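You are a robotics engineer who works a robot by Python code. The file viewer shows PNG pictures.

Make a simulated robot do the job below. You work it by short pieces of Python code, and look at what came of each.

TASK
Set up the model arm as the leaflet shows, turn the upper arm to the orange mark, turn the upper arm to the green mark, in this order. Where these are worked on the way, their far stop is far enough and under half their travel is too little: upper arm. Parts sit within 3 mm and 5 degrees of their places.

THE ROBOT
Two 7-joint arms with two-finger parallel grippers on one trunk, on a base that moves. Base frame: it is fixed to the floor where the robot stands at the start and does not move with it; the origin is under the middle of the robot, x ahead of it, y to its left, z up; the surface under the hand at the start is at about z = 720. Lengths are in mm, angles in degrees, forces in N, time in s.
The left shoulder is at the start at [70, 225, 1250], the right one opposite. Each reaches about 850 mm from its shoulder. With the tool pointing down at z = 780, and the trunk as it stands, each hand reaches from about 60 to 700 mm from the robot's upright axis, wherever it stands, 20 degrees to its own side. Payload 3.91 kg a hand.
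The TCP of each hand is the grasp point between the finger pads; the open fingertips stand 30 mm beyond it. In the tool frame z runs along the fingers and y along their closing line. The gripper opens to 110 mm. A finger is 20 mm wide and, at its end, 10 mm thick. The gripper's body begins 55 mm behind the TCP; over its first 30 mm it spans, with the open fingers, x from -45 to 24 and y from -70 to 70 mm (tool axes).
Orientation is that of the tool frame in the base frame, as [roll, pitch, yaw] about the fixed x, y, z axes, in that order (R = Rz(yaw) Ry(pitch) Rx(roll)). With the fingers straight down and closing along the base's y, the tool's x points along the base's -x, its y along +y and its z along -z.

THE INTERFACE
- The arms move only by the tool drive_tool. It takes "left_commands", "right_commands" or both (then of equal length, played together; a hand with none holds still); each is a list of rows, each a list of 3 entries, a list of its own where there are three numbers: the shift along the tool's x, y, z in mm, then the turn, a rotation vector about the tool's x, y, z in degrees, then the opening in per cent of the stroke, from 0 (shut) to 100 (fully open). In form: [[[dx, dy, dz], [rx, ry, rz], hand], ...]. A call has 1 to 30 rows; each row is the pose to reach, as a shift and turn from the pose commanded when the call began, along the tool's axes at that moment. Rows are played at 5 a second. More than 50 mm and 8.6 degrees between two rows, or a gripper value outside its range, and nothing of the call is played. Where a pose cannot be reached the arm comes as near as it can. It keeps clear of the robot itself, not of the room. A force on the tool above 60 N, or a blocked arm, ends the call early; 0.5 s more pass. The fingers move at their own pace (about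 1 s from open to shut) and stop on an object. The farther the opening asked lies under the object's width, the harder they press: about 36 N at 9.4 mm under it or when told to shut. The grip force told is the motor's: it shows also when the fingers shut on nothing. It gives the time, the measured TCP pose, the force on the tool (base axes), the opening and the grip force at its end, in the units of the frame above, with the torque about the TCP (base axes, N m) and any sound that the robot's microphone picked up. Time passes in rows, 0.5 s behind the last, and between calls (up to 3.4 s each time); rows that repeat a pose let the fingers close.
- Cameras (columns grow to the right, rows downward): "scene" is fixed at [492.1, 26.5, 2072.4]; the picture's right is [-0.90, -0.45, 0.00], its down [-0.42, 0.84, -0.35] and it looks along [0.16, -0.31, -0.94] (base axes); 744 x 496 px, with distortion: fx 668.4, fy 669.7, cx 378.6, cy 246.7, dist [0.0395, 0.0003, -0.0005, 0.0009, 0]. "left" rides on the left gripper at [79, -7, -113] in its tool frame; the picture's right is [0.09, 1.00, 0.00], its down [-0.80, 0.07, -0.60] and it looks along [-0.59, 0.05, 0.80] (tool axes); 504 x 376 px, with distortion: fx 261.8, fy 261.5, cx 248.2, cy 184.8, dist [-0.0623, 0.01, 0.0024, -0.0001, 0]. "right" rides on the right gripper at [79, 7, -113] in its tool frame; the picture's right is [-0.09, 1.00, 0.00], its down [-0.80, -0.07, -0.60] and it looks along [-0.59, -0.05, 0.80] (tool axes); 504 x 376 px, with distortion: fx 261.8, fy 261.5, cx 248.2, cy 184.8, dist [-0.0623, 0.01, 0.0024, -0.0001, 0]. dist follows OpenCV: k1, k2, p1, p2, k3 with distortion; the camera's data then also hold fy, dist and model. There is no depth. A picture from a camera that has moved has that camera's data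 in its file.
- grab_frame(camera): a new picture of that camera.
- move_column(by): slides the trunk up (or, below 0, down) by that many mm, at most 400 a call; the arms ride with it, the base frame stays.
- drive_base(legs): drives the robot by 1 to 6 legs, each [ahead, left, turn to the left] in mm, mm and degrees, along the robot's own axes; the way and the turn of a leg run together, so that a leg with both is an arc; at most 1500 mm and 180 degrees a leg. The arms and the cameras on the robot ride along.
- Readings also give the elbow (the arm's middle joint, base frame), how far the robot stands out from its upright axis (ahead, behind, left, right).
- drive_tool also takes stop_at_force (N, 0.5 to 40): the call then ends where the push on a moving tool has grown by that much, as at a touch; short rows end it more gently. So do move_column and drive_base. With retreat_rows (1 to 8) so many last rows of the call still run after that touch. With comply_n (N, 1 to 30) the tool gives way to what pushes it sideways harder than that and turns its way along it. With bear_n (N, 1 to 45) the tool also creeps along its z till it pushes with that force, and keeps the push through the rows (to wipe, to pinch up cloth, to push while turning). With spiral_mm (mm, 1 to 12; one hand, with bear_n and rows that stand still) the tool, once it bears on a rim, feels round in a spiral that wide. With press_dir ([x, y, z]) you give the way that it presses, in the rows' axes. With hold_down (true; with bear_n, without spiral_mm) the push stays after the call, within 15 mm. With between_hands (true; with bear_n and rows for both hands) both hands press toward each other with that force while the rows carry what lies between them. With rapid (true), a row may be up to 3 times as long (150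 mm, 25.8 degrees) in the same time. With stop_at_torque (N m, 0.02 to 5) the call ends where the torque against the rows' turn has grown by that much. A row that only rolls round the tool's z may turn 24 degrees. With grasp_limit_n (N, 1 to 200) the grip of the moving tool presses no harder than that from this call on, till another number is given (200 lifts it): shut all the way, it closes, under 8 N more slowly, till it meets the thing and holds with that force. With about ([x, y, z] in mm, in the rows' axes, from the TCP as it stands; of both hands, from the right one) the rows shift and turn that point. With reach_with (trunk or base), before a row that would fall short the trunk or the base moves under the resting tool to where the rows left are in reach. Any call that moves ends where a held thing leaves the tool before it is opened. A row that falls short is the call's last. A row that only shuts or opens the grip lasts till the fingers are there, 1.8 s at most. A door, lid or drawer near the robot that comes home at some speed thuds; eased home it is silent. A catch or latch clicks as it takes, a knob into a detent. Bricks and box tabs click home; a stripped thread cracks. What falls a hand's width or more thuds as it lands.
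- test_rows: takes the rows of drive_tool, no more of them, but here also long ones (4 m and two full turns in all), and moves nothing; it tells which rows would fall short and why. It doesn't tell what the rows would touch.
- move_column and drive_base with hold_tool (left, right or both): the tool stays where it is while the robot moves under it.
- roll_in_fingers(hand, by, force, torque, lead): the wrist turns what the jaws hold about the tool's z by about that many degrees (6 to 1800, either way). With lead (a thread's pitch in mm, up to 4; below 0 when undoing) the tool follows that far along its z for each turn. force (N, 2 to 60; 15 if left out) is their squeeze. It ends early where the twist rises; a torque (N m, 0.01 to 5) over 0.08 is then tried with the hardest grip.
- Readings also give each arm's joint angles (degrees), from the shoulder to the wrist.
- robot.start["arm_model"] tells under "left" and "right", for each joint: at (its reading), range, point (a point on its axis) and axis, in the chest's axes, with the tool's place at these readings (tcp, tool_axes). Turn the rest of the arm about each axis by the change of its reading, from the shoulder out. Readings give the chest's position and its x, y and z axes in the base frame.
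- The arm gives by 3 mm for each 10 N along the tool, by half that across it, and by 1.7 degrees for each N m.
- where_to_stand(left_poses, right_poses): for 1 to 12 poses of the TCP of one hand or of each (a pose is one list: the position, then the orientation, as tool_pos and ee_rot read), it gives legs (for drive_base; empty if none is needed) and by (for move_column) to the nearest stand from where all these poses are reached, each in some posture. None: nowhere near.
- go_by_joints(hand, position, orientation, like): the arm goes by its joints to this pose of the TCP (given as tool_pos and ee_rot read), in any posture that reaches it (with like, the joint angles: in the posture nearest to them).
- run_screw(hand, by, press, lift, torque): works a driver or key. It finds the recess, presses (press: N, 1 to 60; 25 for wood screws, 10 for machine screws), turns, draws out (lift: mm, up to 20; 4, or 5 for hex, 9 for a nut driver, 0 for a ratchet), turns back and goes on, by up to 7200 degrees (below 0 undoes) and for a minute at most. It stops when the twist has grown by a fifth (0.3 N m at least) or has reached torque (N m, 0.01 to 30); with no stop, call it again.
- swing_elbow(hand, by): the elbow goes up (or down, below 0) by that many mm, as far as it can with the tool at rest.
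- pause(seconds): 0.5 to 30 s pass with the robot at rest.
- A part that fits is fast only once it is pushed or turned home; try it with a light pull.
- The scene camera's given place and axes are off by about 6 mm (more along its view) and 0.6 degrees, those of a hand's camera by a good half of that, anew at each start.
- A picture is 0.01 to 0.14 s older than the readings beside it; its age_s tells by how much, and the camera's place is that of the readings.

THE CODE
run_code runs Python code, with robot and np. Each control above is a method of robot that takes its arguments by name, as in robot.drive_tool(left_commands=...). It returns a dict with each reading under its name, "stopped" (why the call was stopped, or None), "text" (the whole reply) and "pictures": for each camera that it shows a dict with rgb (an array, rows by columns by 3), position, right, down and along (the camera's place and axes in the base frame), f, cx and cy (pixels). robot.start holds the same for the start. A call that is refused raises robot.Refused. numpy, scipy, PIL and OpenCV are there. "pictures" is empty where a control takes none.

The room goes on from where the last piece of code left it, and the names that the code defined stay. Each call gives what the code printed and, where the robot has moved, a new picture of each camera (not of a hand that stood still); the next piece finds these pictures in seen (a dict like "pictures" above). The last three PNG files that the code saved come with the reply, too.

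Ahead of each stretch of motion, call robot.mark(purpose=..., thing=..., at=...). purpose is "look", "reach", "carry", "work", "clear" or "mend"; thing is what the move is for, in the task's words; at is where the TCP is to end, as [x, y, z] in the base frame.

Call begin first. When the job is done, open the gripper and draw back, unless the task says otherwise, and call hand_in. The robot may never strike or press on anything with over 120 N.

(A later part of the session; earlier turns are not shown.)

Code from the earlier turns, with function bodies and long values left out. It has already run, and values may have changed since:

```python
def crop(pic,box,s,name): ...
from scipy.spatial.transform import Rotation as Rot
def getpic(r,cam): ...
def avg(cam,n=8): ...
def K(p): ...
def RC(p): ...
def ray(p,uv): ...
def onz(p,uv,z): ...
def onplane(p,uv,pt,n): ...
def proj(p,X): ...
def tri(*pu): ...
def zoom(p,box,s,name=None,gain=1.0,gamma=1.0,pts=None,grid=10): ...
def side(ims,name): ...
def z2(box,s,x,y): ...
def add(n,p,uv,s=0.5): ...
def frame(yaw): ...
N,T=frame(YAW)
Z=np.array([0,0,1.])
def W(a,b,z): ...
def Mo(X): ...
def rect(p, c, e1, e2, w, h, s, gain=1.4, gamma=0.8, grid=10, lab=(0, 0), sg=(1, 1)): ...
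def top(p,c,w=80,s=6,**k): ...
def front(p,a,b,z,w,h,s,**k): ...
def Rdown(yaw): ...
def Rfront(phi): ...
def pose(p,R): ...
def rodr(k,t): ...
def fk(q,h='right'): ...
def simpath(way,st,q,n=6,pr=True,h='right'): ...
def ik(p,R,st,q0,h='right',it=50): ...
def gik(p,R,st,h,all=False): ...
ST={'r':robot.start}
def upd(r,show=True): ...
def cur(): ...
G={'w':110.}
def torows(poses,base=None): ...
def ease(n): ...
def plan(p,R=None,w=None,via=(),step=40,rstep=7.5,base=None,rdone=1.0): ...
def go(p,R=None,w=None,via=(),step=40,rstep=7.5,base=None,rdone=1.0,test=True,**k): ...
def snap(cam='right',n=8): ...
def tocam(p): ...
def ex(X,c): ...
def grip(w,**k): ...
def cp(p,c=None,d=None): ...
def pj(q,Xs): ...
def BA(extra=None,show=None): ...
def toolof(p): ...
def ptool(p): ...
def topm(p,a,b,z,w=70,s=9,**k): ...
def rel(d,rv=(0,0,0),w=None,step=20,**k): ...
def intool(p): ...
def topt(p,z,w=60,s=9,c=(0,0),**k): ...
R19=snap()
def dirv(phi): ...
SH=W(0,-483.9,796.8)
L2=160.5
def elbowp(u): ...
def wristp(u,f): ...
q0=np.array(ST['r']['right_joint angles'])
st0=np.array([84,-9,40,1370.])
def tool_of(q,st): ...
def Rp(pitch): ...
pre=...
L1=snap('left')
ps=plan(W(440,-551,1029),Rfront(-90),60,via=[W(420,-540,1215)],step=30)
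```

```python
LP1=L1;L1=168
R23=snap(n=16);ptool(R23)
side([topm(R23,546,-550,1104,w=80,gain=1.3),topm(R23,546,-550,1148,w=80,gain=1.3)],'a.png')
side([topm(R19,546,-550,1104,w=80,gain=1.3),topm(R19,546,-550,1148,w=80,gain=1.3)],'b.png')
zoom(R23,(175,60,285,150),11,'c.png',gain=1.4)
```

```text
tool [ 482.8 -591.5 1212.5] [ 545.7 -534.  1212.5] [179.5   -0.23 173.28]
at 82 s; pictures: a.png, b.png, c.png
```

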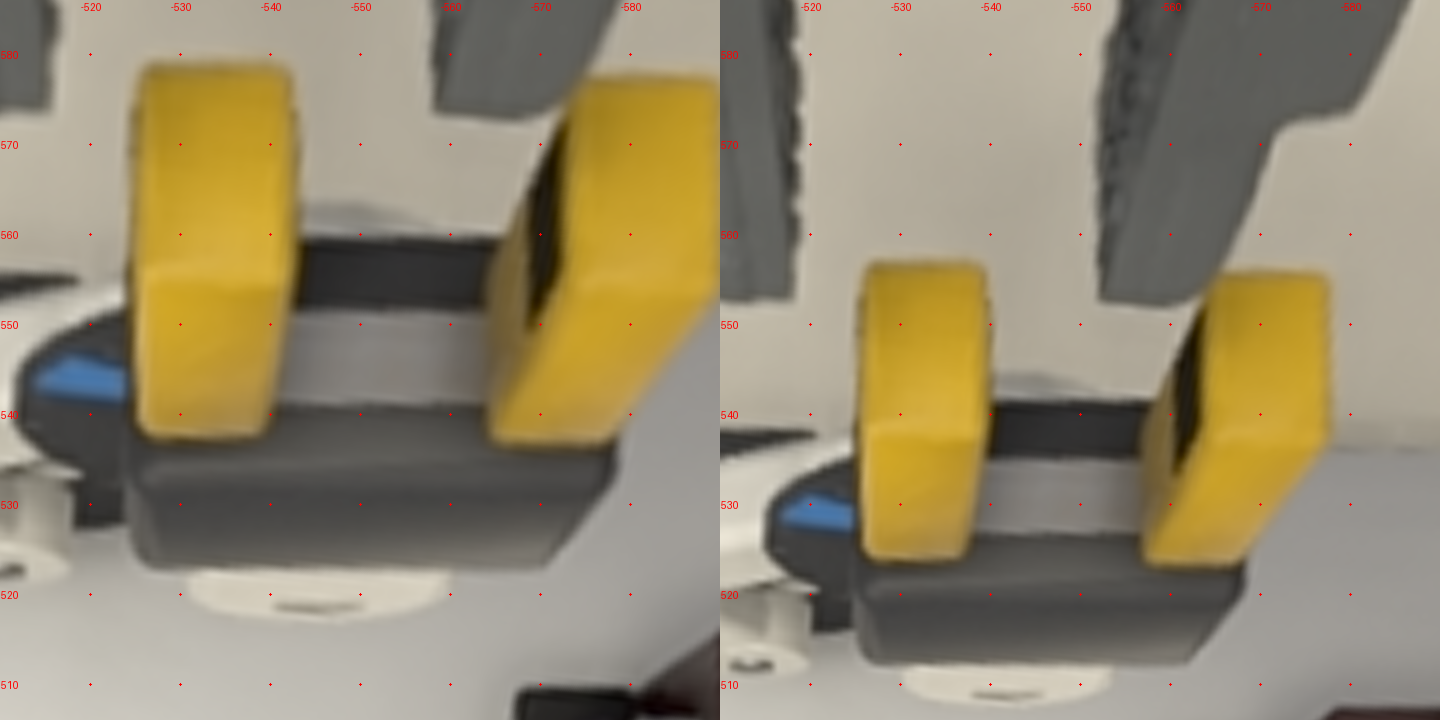

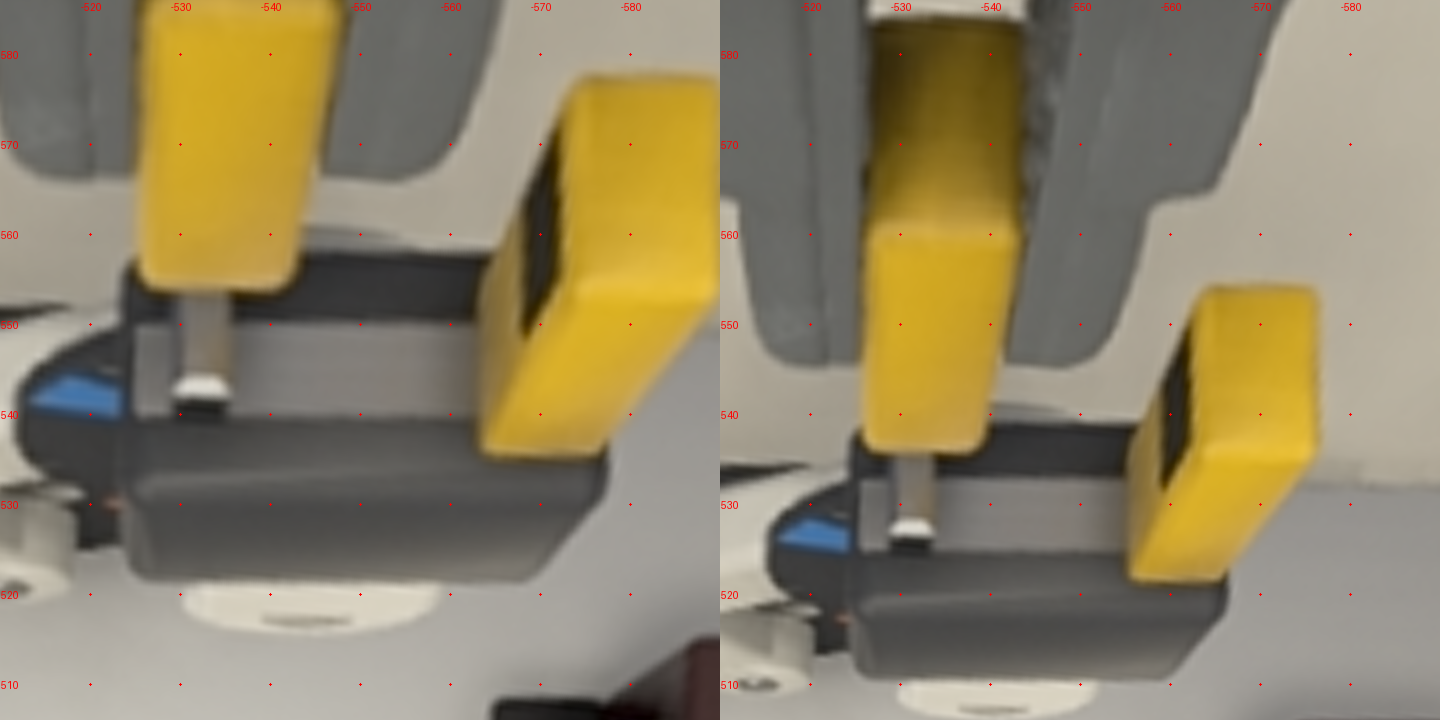

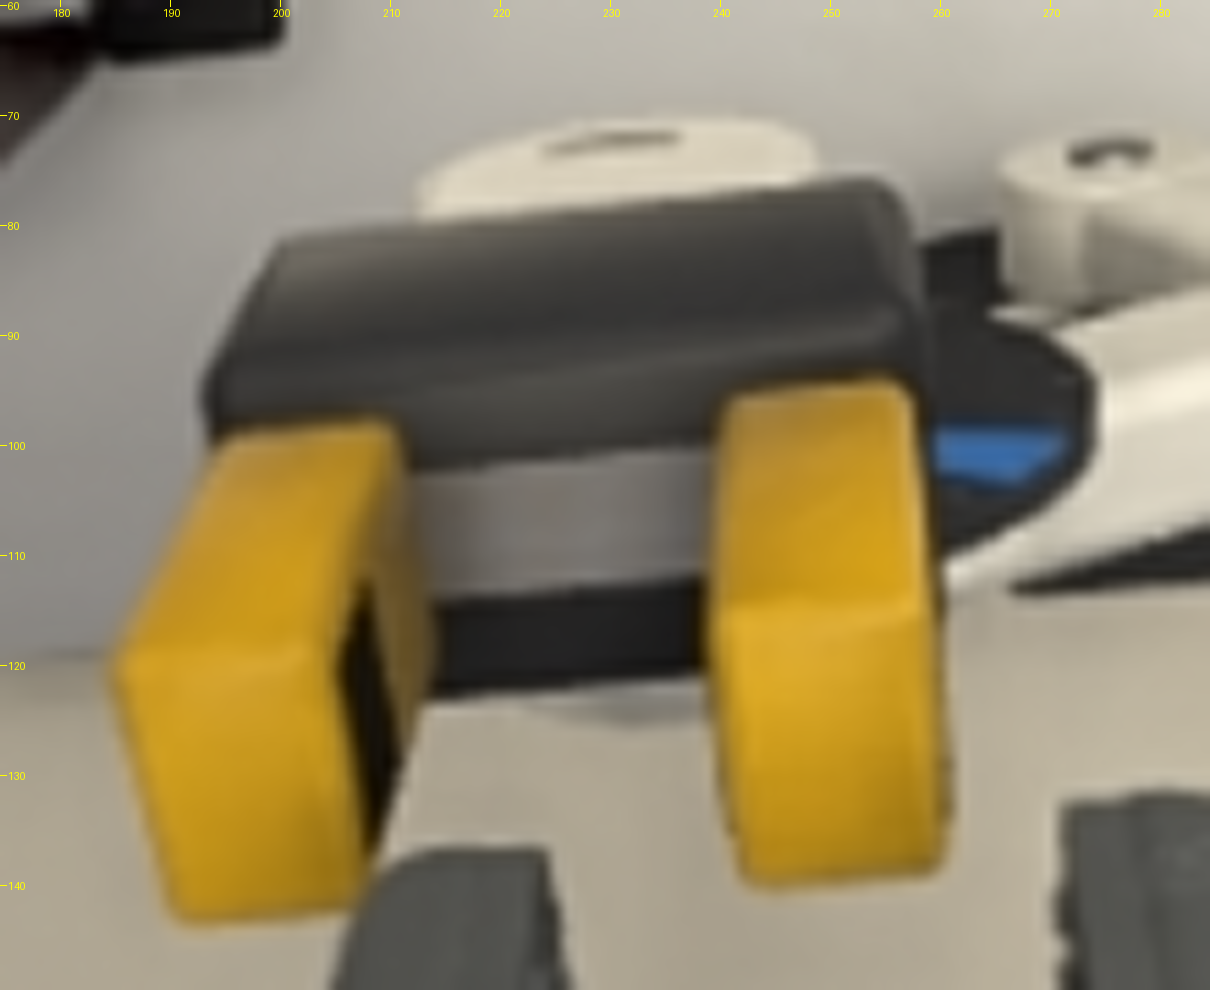

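```python
robot.mark(purpose='mend',thing='second finger of the model arm',at=[483,-591,1157])
go(W(546.4,-532.8,1158.5),Rdown(173.6),26,via=[W(546.4,-532.8,1190)],base=toolof(R23),step=16)
R24=snap();ptool(R24)
grip(0)
R25=snap();ptool(R25)
side([topm(R24,546,-550,1148,w=80,gain=1.3),topm(R25,546,-550,1148,w=80,gain=1.3)],'a.png')
side([topt(R25,7.5),topt(R25,51.5)],'b.png')
```

```text
t: 84.4
right_tool_pos: [484.5, -591.5, 1156.6]
right_ee_rot: [180.0, 0.0, 173.4]
right_ft_force: [0.5, 0.0, -0.3]
right_wrist_torque: [-0.02, 0.0, -0.03]
right_gripper_width: 26.0
right_grip_force: 0.1
right_joint angles: [-37.1, 132.4, 18.9, 94.8, -60.5, 30.1, 125.5]
right_elbow: [202.3, -603.0, 1524.1]
right joints allow a turn about the tool's z of: [50.0, -310.0]
robot x, y, heading: [27.8, -145.3, -5.0]
chest position: [35.0, -143.0, 1370.8]
tool [ 484.4 -591.  1156. ] [ 547.3 -533.3 1156. ] [ 1.7998e+02 -1.0000e-02  1.7330e+02]
t: 85.2
right_tool_pos: [484.4, -591.7, 1156.7]
right_ee_rot: [179.9, -0.1, 173.9]
right_ft_force: [-0.8, 0.0, 0.6]
right_mean force: [0.0, -0.1, -0.11]
right_wrist_torque: [0.02, -0.02, 0.0]
right_gripper_width: 12.6
right_grip_force: 36.0
right_joint angles: [-37.1, 132.5, 18.8, 94.8, -60.4, 30.3, 125.0]
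right_elbow: [200.0, -602.6, 1525.1]
right joints allow a turn about the tool's z of: [50.0, -310.0]
robot x, y, heading: [27.7, -145.3, -5.0]
chest position: [34.9, -143.1, 1370.8]
tool [ 484.  -591.1 1158.1] [ 546.9 -533.5 1158.1] [ 1.7997e+02 -1.0000e-02  1.7379e+02]
at 85 s; pictures: scene, right, a.png, b.png
```

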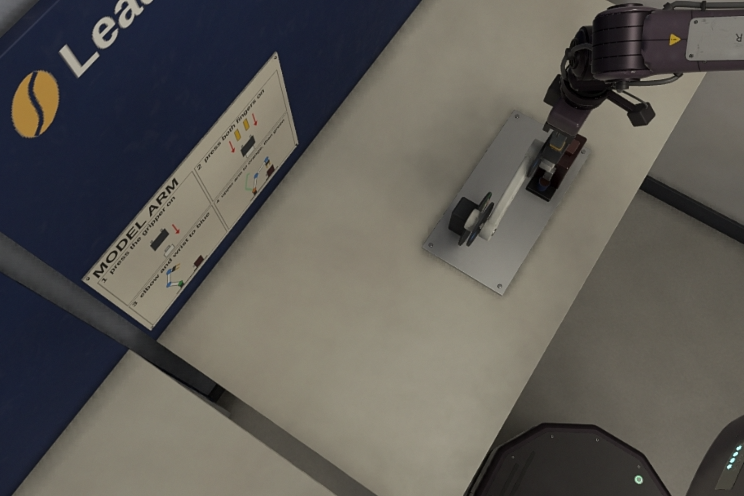

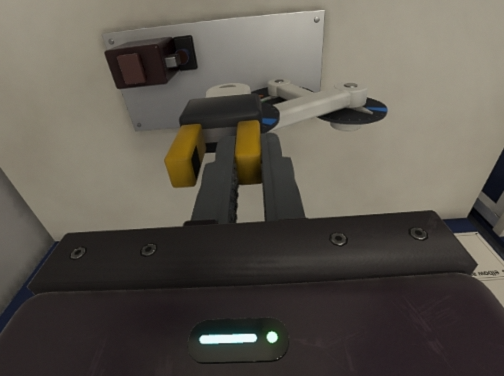

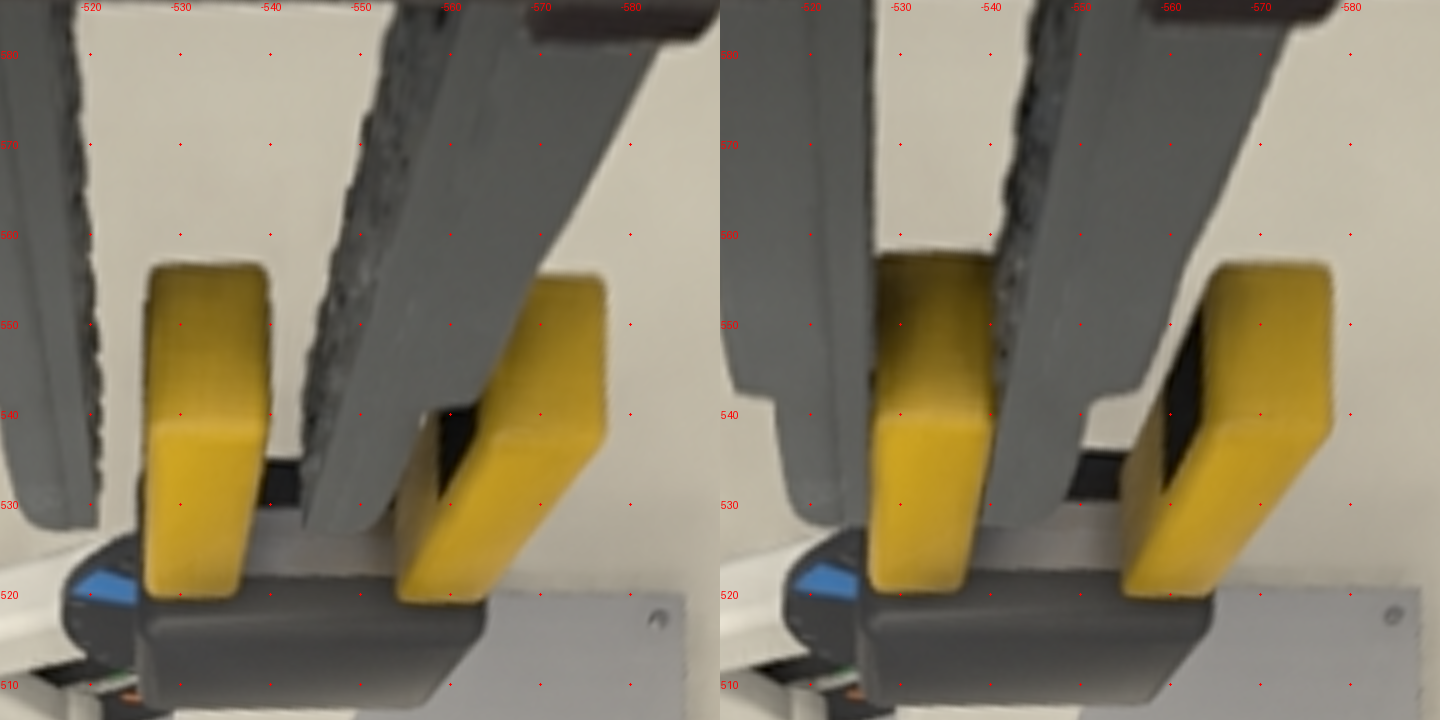

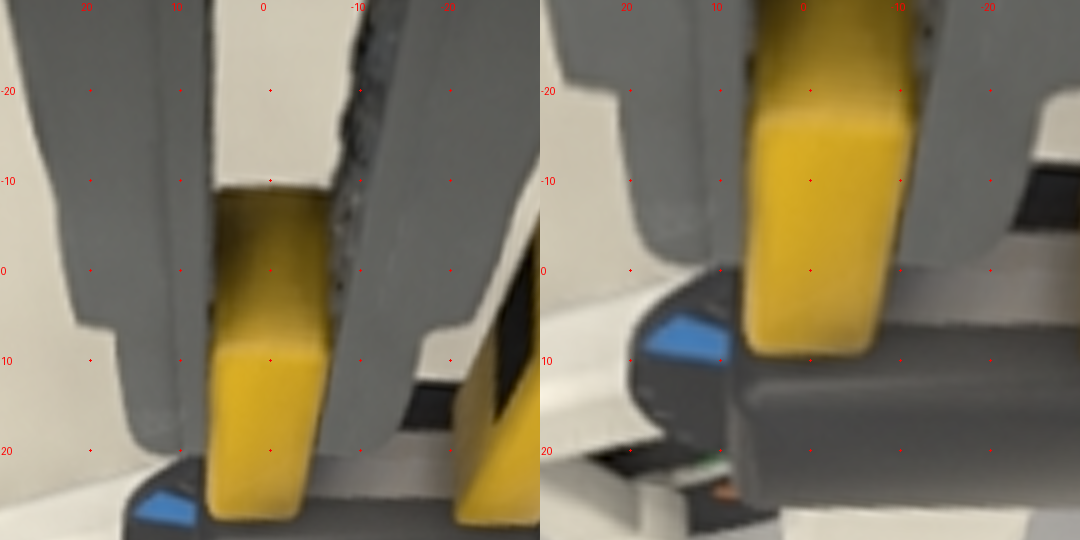

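```python
upd(robot.drive_tool(right_commands=[[[0,0,-z],[0,0,0],0] for z in (1.5,4,7,10,13,14.5)],stop_at_force=5))
R26=snap();ptool(R26);t,R=toolof(R26);ft=np.array([.3,-.1,50.5]);print('foot',Mo(t+R.apply(ft)))
side([topm(R26,546,-550,1104,w=80,gain=1.3),topm(R25,546,-550,1104,w=80,gain=1.3)],'a.png')
```

```text
t: 86.7
right_tool_pos: [483.5, -592.3, 1172.0]
right_ee_rot: [179.9, 0.0, 173.9]
right_ft_force: [-0.3, 0.1, -0.8]
right_wrist_torque: [-0.02, 0.02, -0.02]
right_gripper_width: 12.6
right_grip_force: 35.8
right_joint angles: [-35.3, 133.0, 18.7, 94.4, -62.0, 31.7, 124.2]
right_elbow: [199.6, -597.8, 1531.1]
right joints allow a turn about the tool's z of: [50.0, -300.0]
robot x, y, heading: [27.8, -145.3, -5.0]
chest position: [34.9, -143.0, 1370.8]
tool [ 482.9 -592.9 1173.6] [ 546.  -535.4 1173.6] [ 1.7994e+02 -7.0000e-02  1.7388e+02]
foot [ 545.61371422 -535.43804293 1123.09752039]
at 87 s; pictures: scene, right, a.png
```

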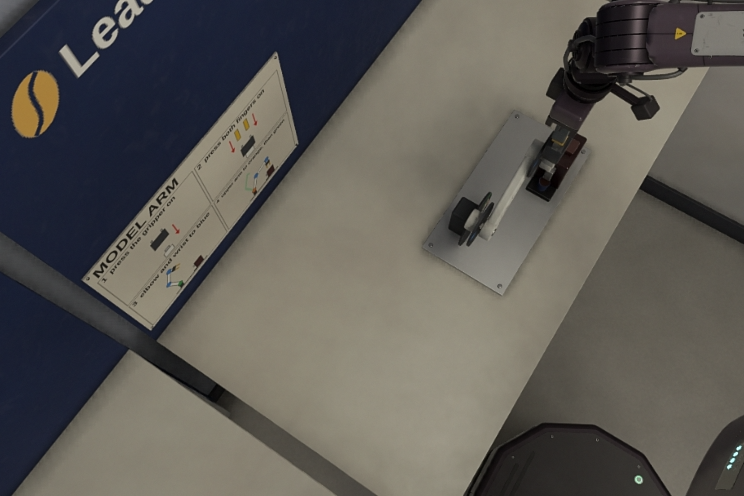

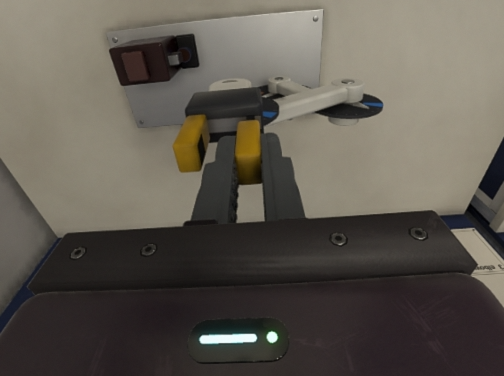

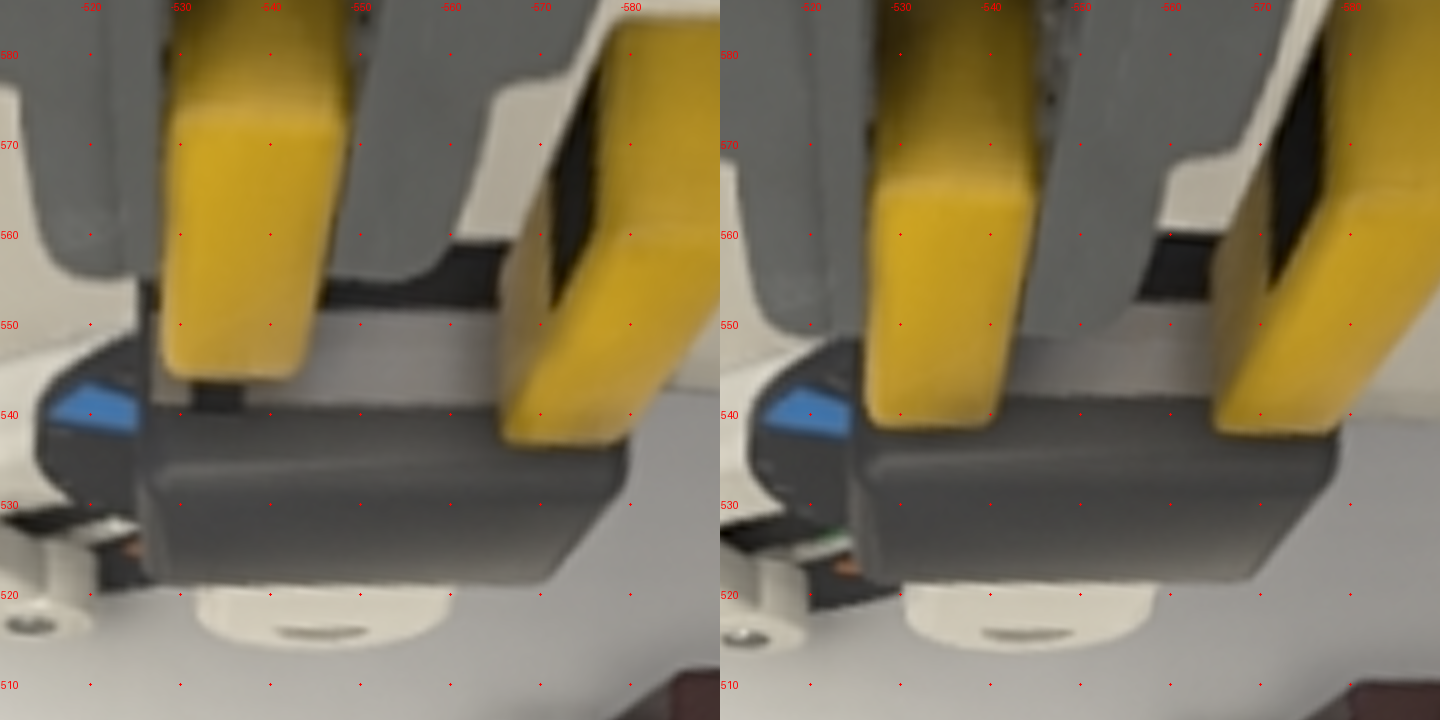

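```python
upd(robot.drive_tool(right_commands=[[[0,.4,z],[0,0,0],0] for z in (2,4,6,8,10,11.5,13,14.5,16,17.5,19)],stop_at_force=10))
R27=snap();ptool(R27);t,R=toolof(R27);print('foot',Mo(t+R.apply(ft)))
side([topm(R27,546,-550,1104,w=80,gain=1.3),topm(R27,546,-550,1148,w=80,gain=1.3)],'a.png')
```

```text
t: 89.1
right_tool_pos: [482.9, -592.3, 1155.8]
right_ee_rot: [179.9, 0.0, 173.9]
right_ft_force: [-2.2, 1.3, 5.0]
right_wrist_torque: [0.03, 0.06, 0.03]
right_gripper_width: 12.6
right_grip_force: 35.7
right_joint angles: [-37.5, 132.4, 19.0, 94.6, -60.3, 30.1, 125.0]
right_elbow: [203.5, -600.9, 1524.5]
right joints allow a turn about the tool's z of: [50.0, -310.0]
robot x, y, heading: [27.8, -145.3, -5.0]
chest position: [34.0, -142.5, 1371.1]
heard: snap
tool [ 482.7 -590.2 1155.7] [ 545.5 -532.7 1155.7] [ 1.7998e+02 -1.0000e-01  1.7386e+02]
foot [ 545.10853828 -532.81437917 1105.1586334 ]
at 89 s; pictures: scene, right, a.png
```

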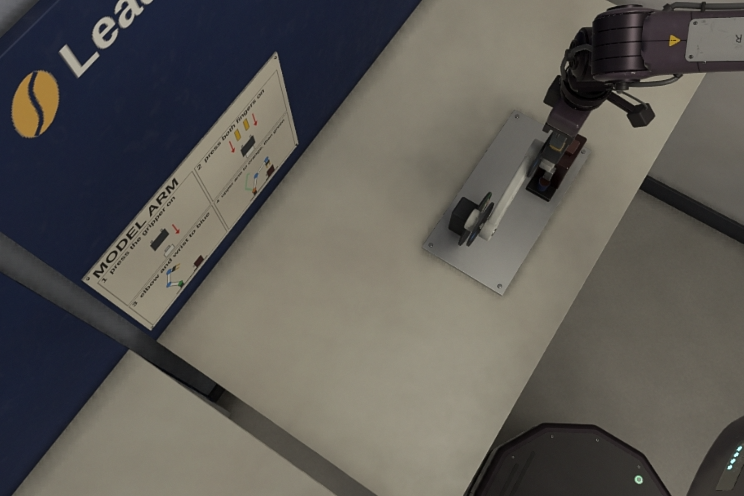

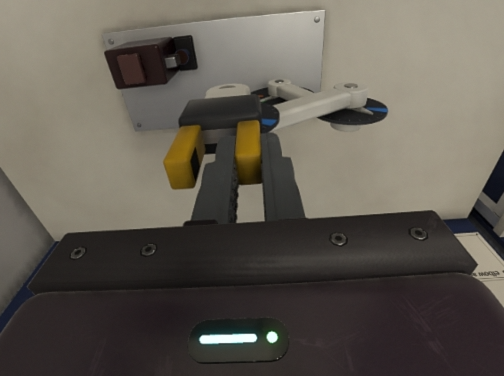

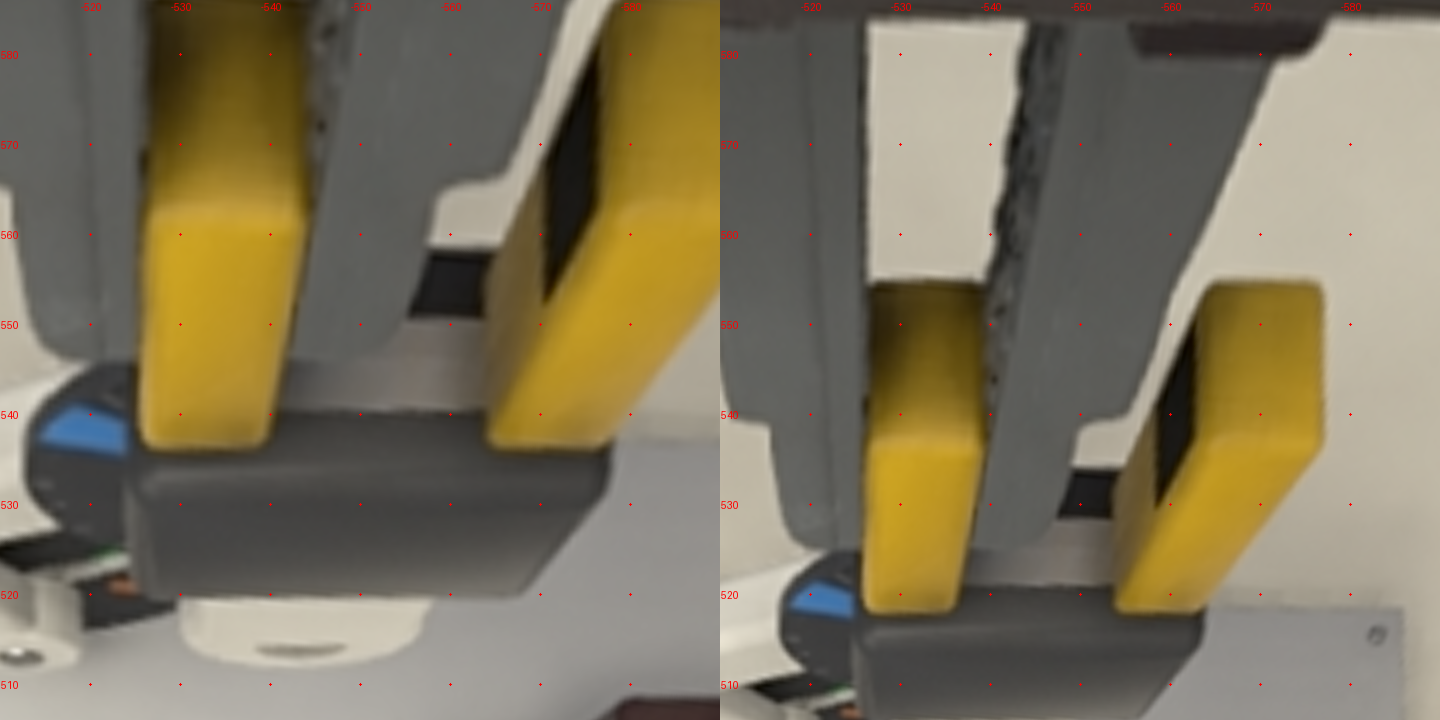

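```python
upd(robot.drive_tool(right_commands=[[[.3*z,0,-2.8*z],[0,0,0],0] for z in (.35,.7,1,1,1)]))
R28=snap();ptool(R28)
```

```text
t: 90.2
right_tool_pos: [482.9, -592.2, 1155.8]
right_ee_rot: [180.0, 0.0, 173.9]
right_ft_force: [0.2, 0.0, 2.8]
right_mean force: [-0.58, -0.28, 2.39]
right_wrist_torque: [-0.02, -0.01, -0.01]
right_gripper_width: 12.6
right_grip_force: 36.1
right_joint angles: [-37.3, 132.4, 18.9, 94.8, -60.4, 30.0, 125.1]
right_elbow: [203.5, -600.9, 1524.5]
right joints allow a turn about the tool's z of: [50.0, -310.0]
robot x, y, heading: [27.8, -145.3, -5.0]
chest position: [34.4, -143.1, 1371.1]
tool [ 482.8 -590.1 1155.6] [ 545.5 -532.6 1155.6] [-1.7997e+02 -1.2000e-01  1.7386e+02]
at 90 s; pictures: scene
```

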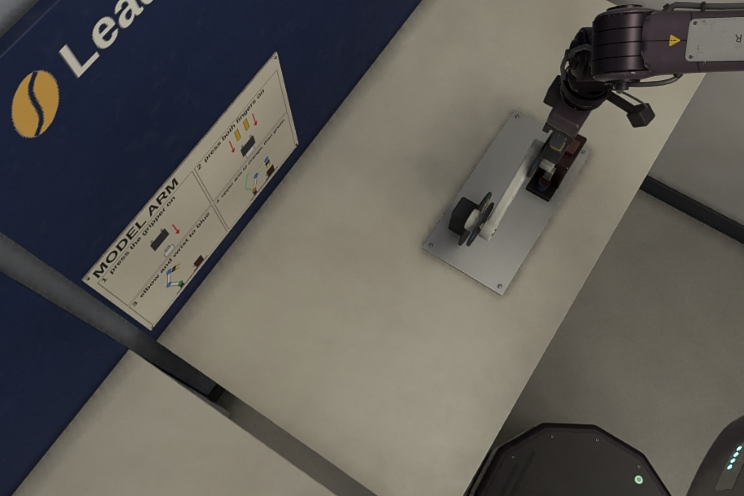

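```python
upd(robot.drive_tool(right_commands=[[[0,0,-1.9*z],[0,0,0],0] for z in (.5,1,1,1)]))
R28=snap();ptool(R28)
```

```text
t: 91.1
right_tool_pos: [482.9, -592.6, 1155.8]
right_ee_rot: [179.8, -0.1, 173.9]
right_ft_force: [0.2, 1.6, -3.0]
right_mean force: [-0.84, 1.92, -2.57]
right_wrist_torque: [0.06, -0.05, 0.02]
right_gripper_width: 12.6
right_grip_force: 35.9
right_joint angles: [-37.2, 132.3, 18.9, 94.8, -60.4, 30.2, 125.0]
right_elbow: [203.4, -601.3, 1525.2]
right joints allow a turn about the tool's z of: [50.0, -310.0]
robot x, y, heading: [27.8, -145.2, -5.0]
chest position: [34.9, -143.1, 1371.0]
tool [ 483.6 -590.1 1156.8] [ 546.4 -532.5 1156.8] [ 1.7984e+02 -1.2000e-01  1.7388e+02]
at 91 s; pictures: scene
```

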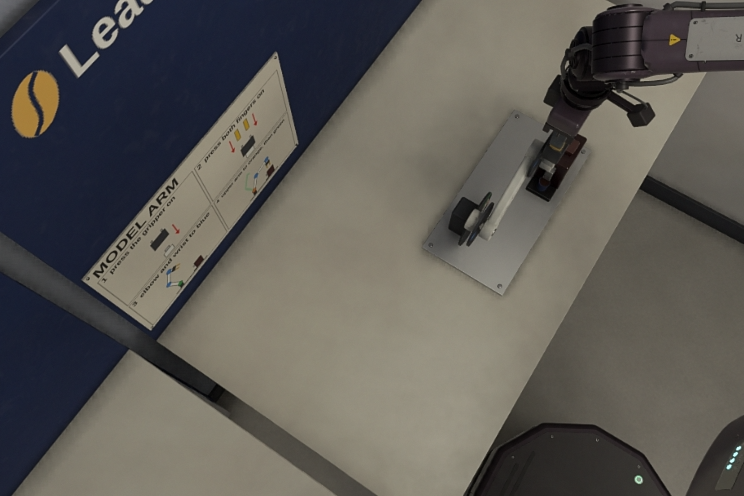

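```python
robot.mark(purpose='clear',thing='second finger of the model arm',at=[483,-592,1200])
upd(robot.drive_tool(right_commands=[[[0,0,.9],[0,0,0],26/1.1]]));G['w']=26
R29=snap();ptool(R29)
side([topm(R29,546,-550,1148,w=80,gain=1.3),topm(R24,546,-550,1148,w=80,gain=1.3)],'a.png')
p0,R0_=cur();Re=Rfront(-90)
ps=plan(W(440,-551,1029),Re,60,via=[p0+[0,0,85],p0+[0,0,100]-20*N,W(400,-540,1215)],step=24)
k=[i for i,x in enumerate(ps) if x[0][2]>1186][0];n=len(ps)
ss=np.r_[np.zeros(k+1),ease(n-1-k)]
ps=[(p,Rot.from_rotvec((Re*R0_.inv()).as_rotvec()*ss[i])*R0_,26 if i<=k+1 else 62) for i,(p,R,w) in enumerate(ps)]
print(n,np.diff(ss).max()*90,[Mo(x[0]).round().tolist() for x in ps]);print(robot.test_rows(right_commands=torows(ps))['text'])
```

```text
t: 91.9
right_tool_pos: [484.7, -593.1, 1156.3]
right_ee_rot: [-179.8, 0.2, 173.9]
right_ft_force: [-0.3, -0.1, 0.1]
right_wrist_torque: [0.05, -0.01, 0.01]
right_gripper_width: 25.8
right_grip_force: 0.0
right_joint angles: [-37.1, 132.4, 18.9, 95.0, -60.4, 29.7, 125.2]
right_elbow: [200.1, -601.8, 1524.4]
right joints allow a turn about the tool's z of: [50.0, -310.0]
robot x, y, heading: [27.8, -145.3, -5.0]
chest position: [34.9, -143.2, 1371.1]
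tool [ 483.7 -589.4 1156.8] [ 546.4 -531.8 1156.8] [-1.7982e+02  1.0000e-01  1.7375e+02]
16 8.181818181818185 [[548.0, -535.0, 1164.0], [547.0, -535.0, 1179.0], [543.0, -535.0, 1202.0], [531.0, -536.0, 1221.0], [509.0, -537.0, 1226.0], [488.0, -538.0, 1217.0], [471.0, -539.0, 1203.0], [457.0, -541.0, 1184.0], [446.0, -542.0, 1164.0], [439.0, -544.0, 1142.0], [435.0, -545.0, 1120.0], [433.0, -547.0, 1097.0], [434.0, -548.0, 1074.0], [436.0, -550.0, 1052.0], [438.0, -551.0, 1036.0], [440.0, -551.0, 1029.0]]
every row is in reach
at 92 s; pictures: scene, right, a.png
```

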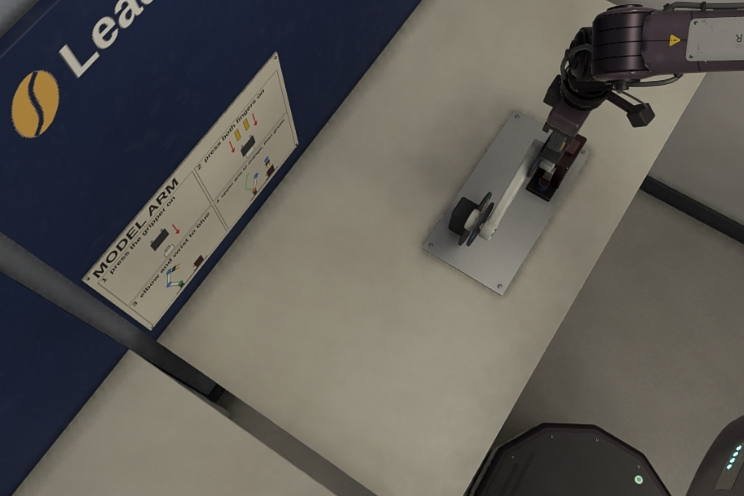

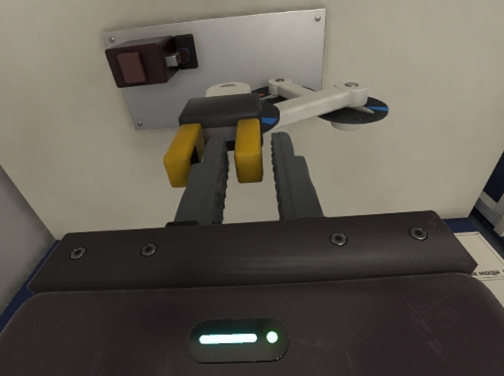

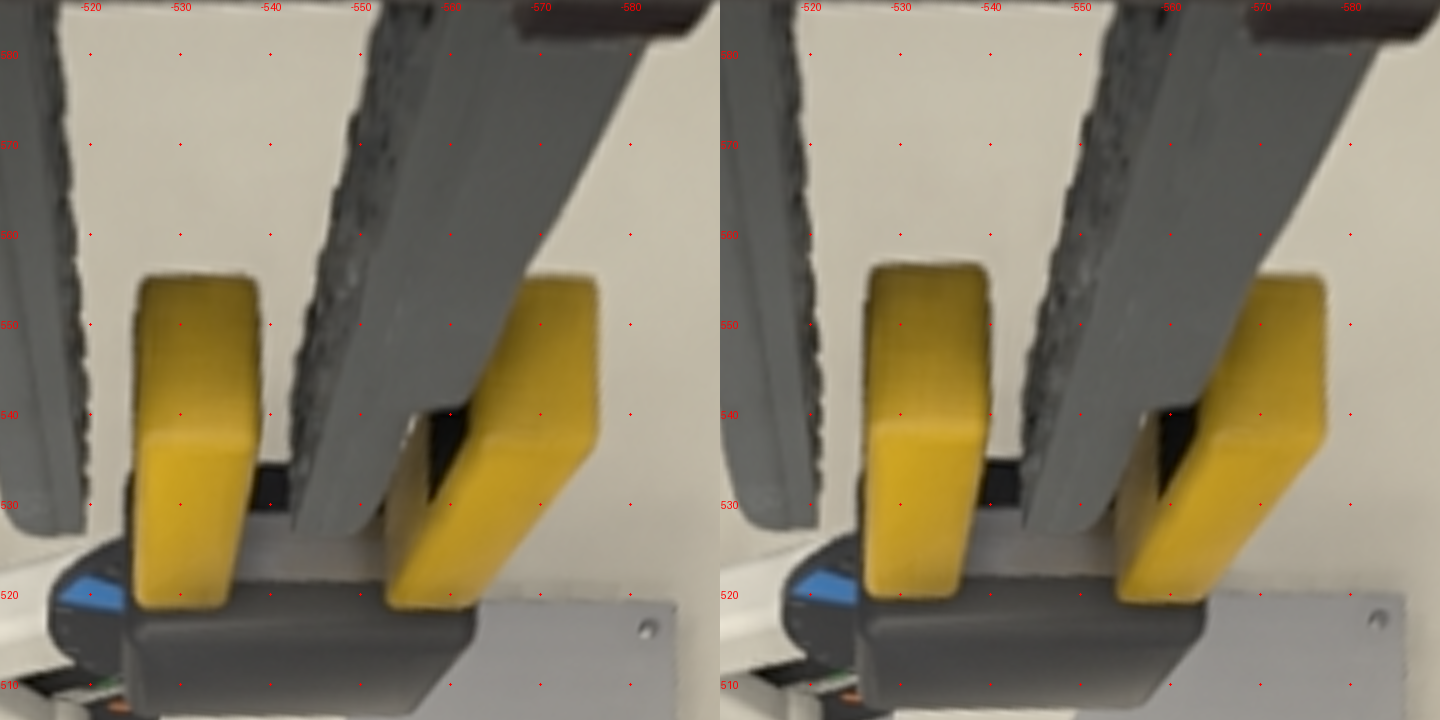

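```python
for via in ([p0-70*N+8*Z,W(425,-540,1150)],[p0+[0,0,85],p0+[0,0,100]-20*N,W(400,-540,1215)]):
    ps=plan(W(440,-551,1031),Re,60,via=via,step=14 if len(via)==2 else 20)
    k=[i for i,x in enumerate(ps) if x[0][2]>1186 or Mo(x[0])[0]<522][0];n=len(ps)
    ss=np.r_[np.zeros(k+1),ease(n-1-k)]
    ps=[(p,Rot.from_rotvec((Re*R0_.inv()).as_rotvec()*ss[i])*R0_,26 if i<=k+1 else 62) for i,(p,R,w) in enumerate(ps)]
    t=robot.test_rows(right_commands=torows(ps))['text']
    print(n,np.diff(ss).max()*90,[Mo(x[0]).round().tolist() for x in ps],t)
    if 'would fall short' not in t:
        robot.mark(purpose='reach',thing='wrist of the model arm',at=W(523,-551,1031).round(1).tolist())
        upd(robot.drive_tool(right_commands=torows(ps)));G['w']=62
        R30=snap();ptool(R30)
        side([front(R30,535,-540,1040,180,240,4,gain=1.3),front(R30,560,-540,1040,180,240,4,gain=1.3)],'a.png')
        break
```

```text
17 7.5000000000000036 [[543.0, -535.0, 1157.0], [534.0, -535.0, 1158.0], [520.0, -536.0, 1158.0], [506.0, -536.0, 1158.0], [493.0, -537.0, 1156.0], [480.0, -537.0, 1152.0], [467.0, -538.0, 1145.0], [457.0, -540.0, 1136.0], [449.0, -541.0, 1125.0], [444.0, -543.0, 1113.0], [440.0, -544.0, 1099.0], [438.0, -546.0, 1086.0], [437.0, -547.0, 1072.0], [438.0, -548.0, 1058.0], [439.0, -550.0, 1045.0], [439.0, -551.0, 1036.0], [440.0, -551.0, 1031.0]] every row is in reach
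t: 96.0
right_tool_pos: [375.2, -595.3, 1030.6]
right_ee_rot: [157.0, 89.8, 150.7]
right_ft_force: [0.0, -0.9, 0.4]
right_wrist_torque: [0.02, -0.02, 0.02]
right_gripper_width: 62.0
right_grip_force: 0.0
right_joint angles: [6.3, 79.6, -88.6, 103.5, 83.3, -4.1, 66.3]
right_elbow: [62.5, -663.6, 1299.6]
right joints allow a turn about the tool's z of: [100.0, -230.0]
robot x, y, heading: [27.7, -145.3, -5.0]
chest position: [33.1, -144.1, 1369.7]
tool [ 374.1 -593.8 1032.5] [ 437.9 -548.4 1032.5] [168.21  89.75 161.86]
at 96 s; pictures: scene, right, a.png
```

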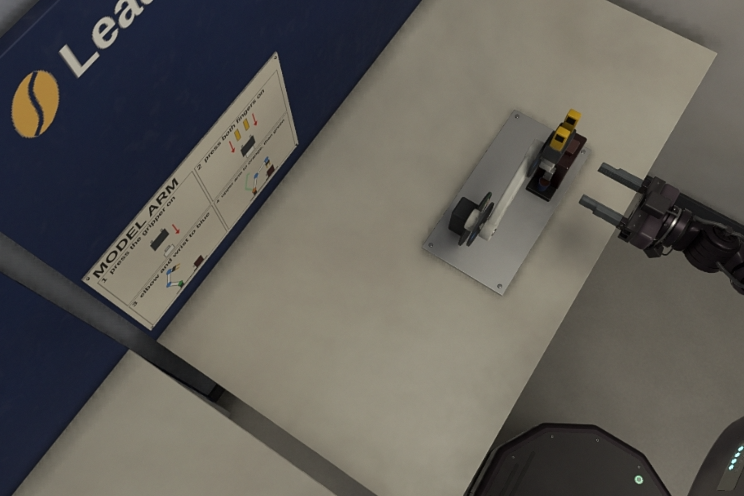

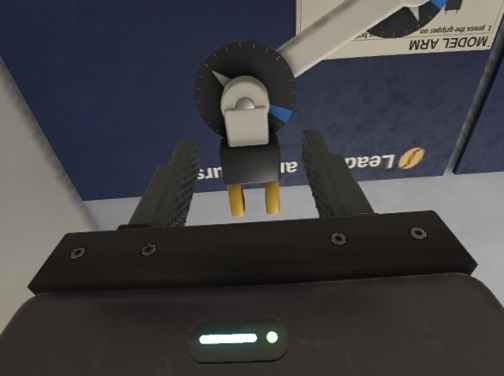

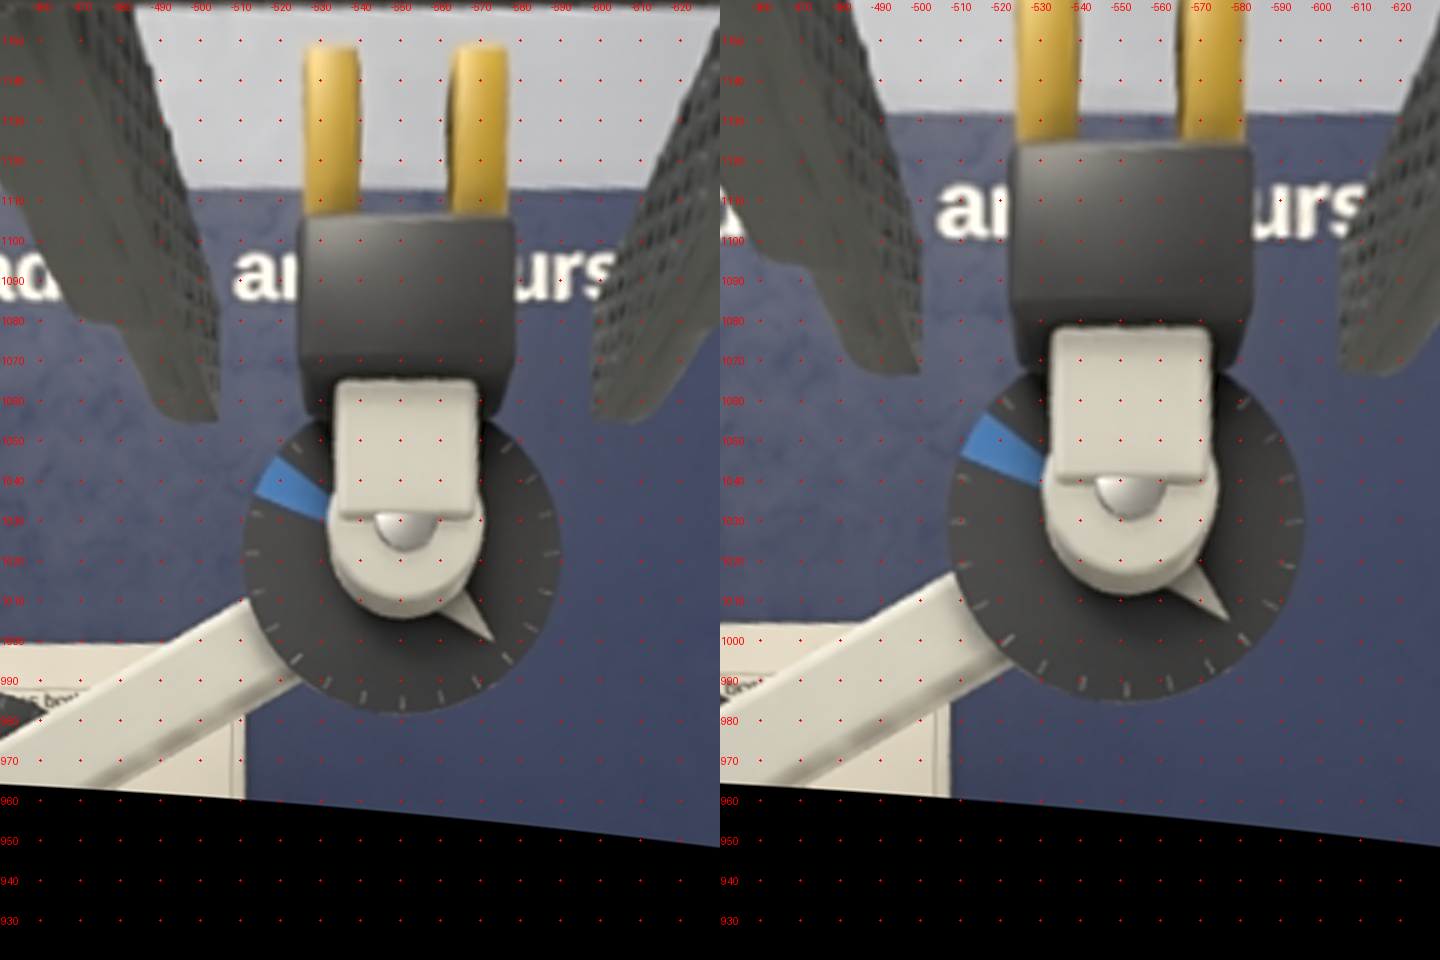

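```python
EL=W(0,-412.1,948.7);L2=160.8
def wpose(f,h,a=524,r=21.5,w=0): return (EL+L2*dirv(f)+r*dirv(h)+a*N,Rfront(h-180),w)
ps=[wpose(30.1,90)]+[wpose(30.1+35*s,90-130*s) for s in ease(24)]
print(robot.test_rows(right_commands=torows(ps))['text'])
st=(33,-144,-5,1370)
simpath([('w%d'%i,)+ps[i][:2] for i in (0,6,12,18,24)],st,ST['r']['right_joint angles'])
side([front(R30,592,-412,949,130,130,5,gain=1.3),front(R30,561,-551,1029,130,130,5,gain=1.3)],'a.png')
```

```text
every row is in reach
   w0 [-12  76 -49 102  62  -4  66] err 0 0 elbow [  49. -659. 1282.]
   w6 [-24  76 -35 105  59  -4  94] err 0 0 elbow [  36. -659. 1288.]
   w12 [-30  75 -27 108  56  -4 127] err 0 0 elbow [  27. -657. 1286.]
   w18 [-39  63 -11 112  45  -1 153] err 0 0 elbow [ -14. -632. 1250.]
   w24 [-34  16  17 117  -4   6 153] err 0 0 elbow [ -72. -450. 1123.]
at 96 s; pictures: scene, a.png
```

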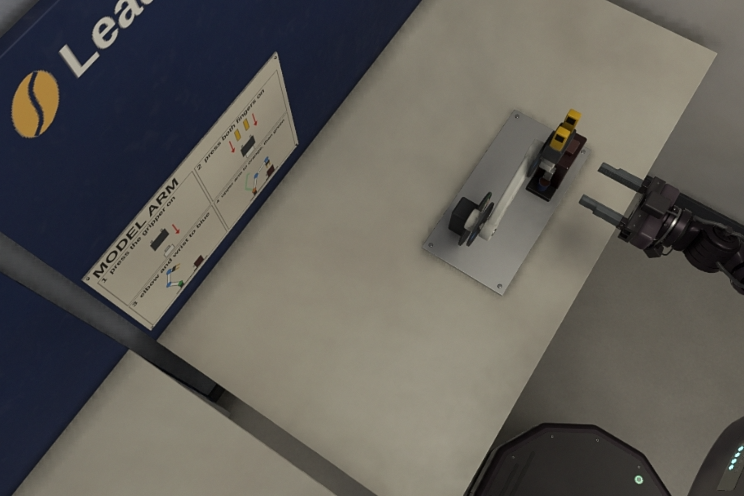

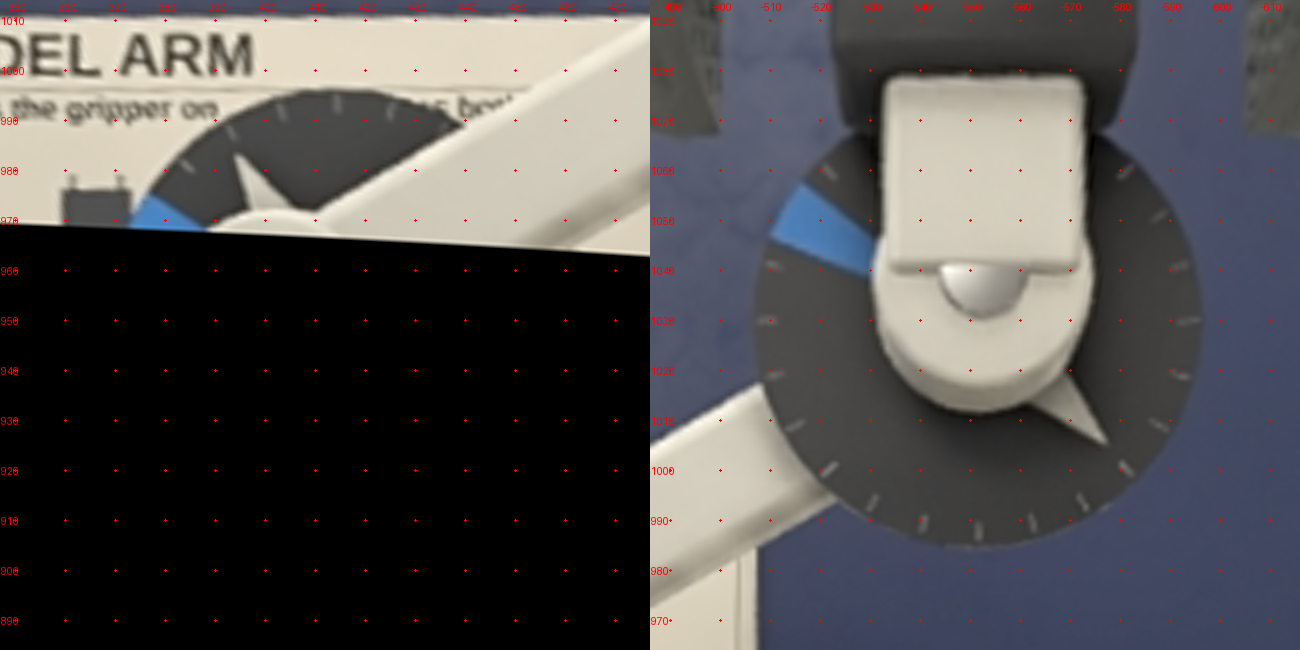

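```python
upd(robot.swing_elbow(hand='right',by=-130))
R31=snap();ptool(R31)
tb=(toolof(R31)[0]+toolof(R30)[0])/2,toolof(R31)[1]
p,R,_=wpose(30.1,90,a=523)
go(p,R,62,via=[p-45*N],base=tb,step=20)
R32=snap();ptool(R32)
side([front(R32,535,-540,1040,160,160,4.5,gain=1.3),front(R32,561,-540,1040,160,160,4.5,gain=1.3)],'a.png')
```

```text
t: 99.1
right_tool_pos: [373.6, -594.6, 1031.1]
right_ee_rot: [-179.9, 89.7, 173.7]
right_ft_force: [0.1, 1.0, -1.5]
right_wrist_torque: [-0.02, 0.01, -0.01]
right_gripper_width: 62.0
right_grip_force: 0.1
right_joint angles: [-51.8, 25.9, 17.7, 111.7, 9.9, 22.8, 34.1]
right_elbow: [-129.1, -489.0, 1189.3]
right hand out of reach, approached as far as the arm can: row 1
robot x, y, heading: [27.7, -145.3, -5.0]
chest position: [31.7, -142.8, 1370.4]
tool [ 374.3 -593.2 1033.3] [ 438.  -547.7 1033.3] [164.27  89.83 157.91]
t: 100.8
right_tool_pos: [459.3, -608.7, 1050.0]
right_ee_rot: [165.8, 89.8, 159.5]
right_ft_force: [-0.5, -0.5, -0.8]
right_wrist_torque: [-0.01, 0.02, 0.02]
right_gripper_width: 62.0
right_grip_force: 0.2
right_joint angles: [-36.9, 30.7, 14.7, 106.9, 6.6, 13.4, 35.0]
right_elbow: [-68.2, -518.4, 1153.9]
right joints allow a turn about the tool's z of: [170.0, -230.0]
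robot x, y, heading: [27.8, -145.3, -5.0]
chest position: [32.3, -144.1, 1370.7]
tool [ 458.4 -606.9 1050.7] [ 523.2 -552.1 1050.7] [147.48  89.7  141.16]
at 101 s; pictures: scene, right, a.png
```

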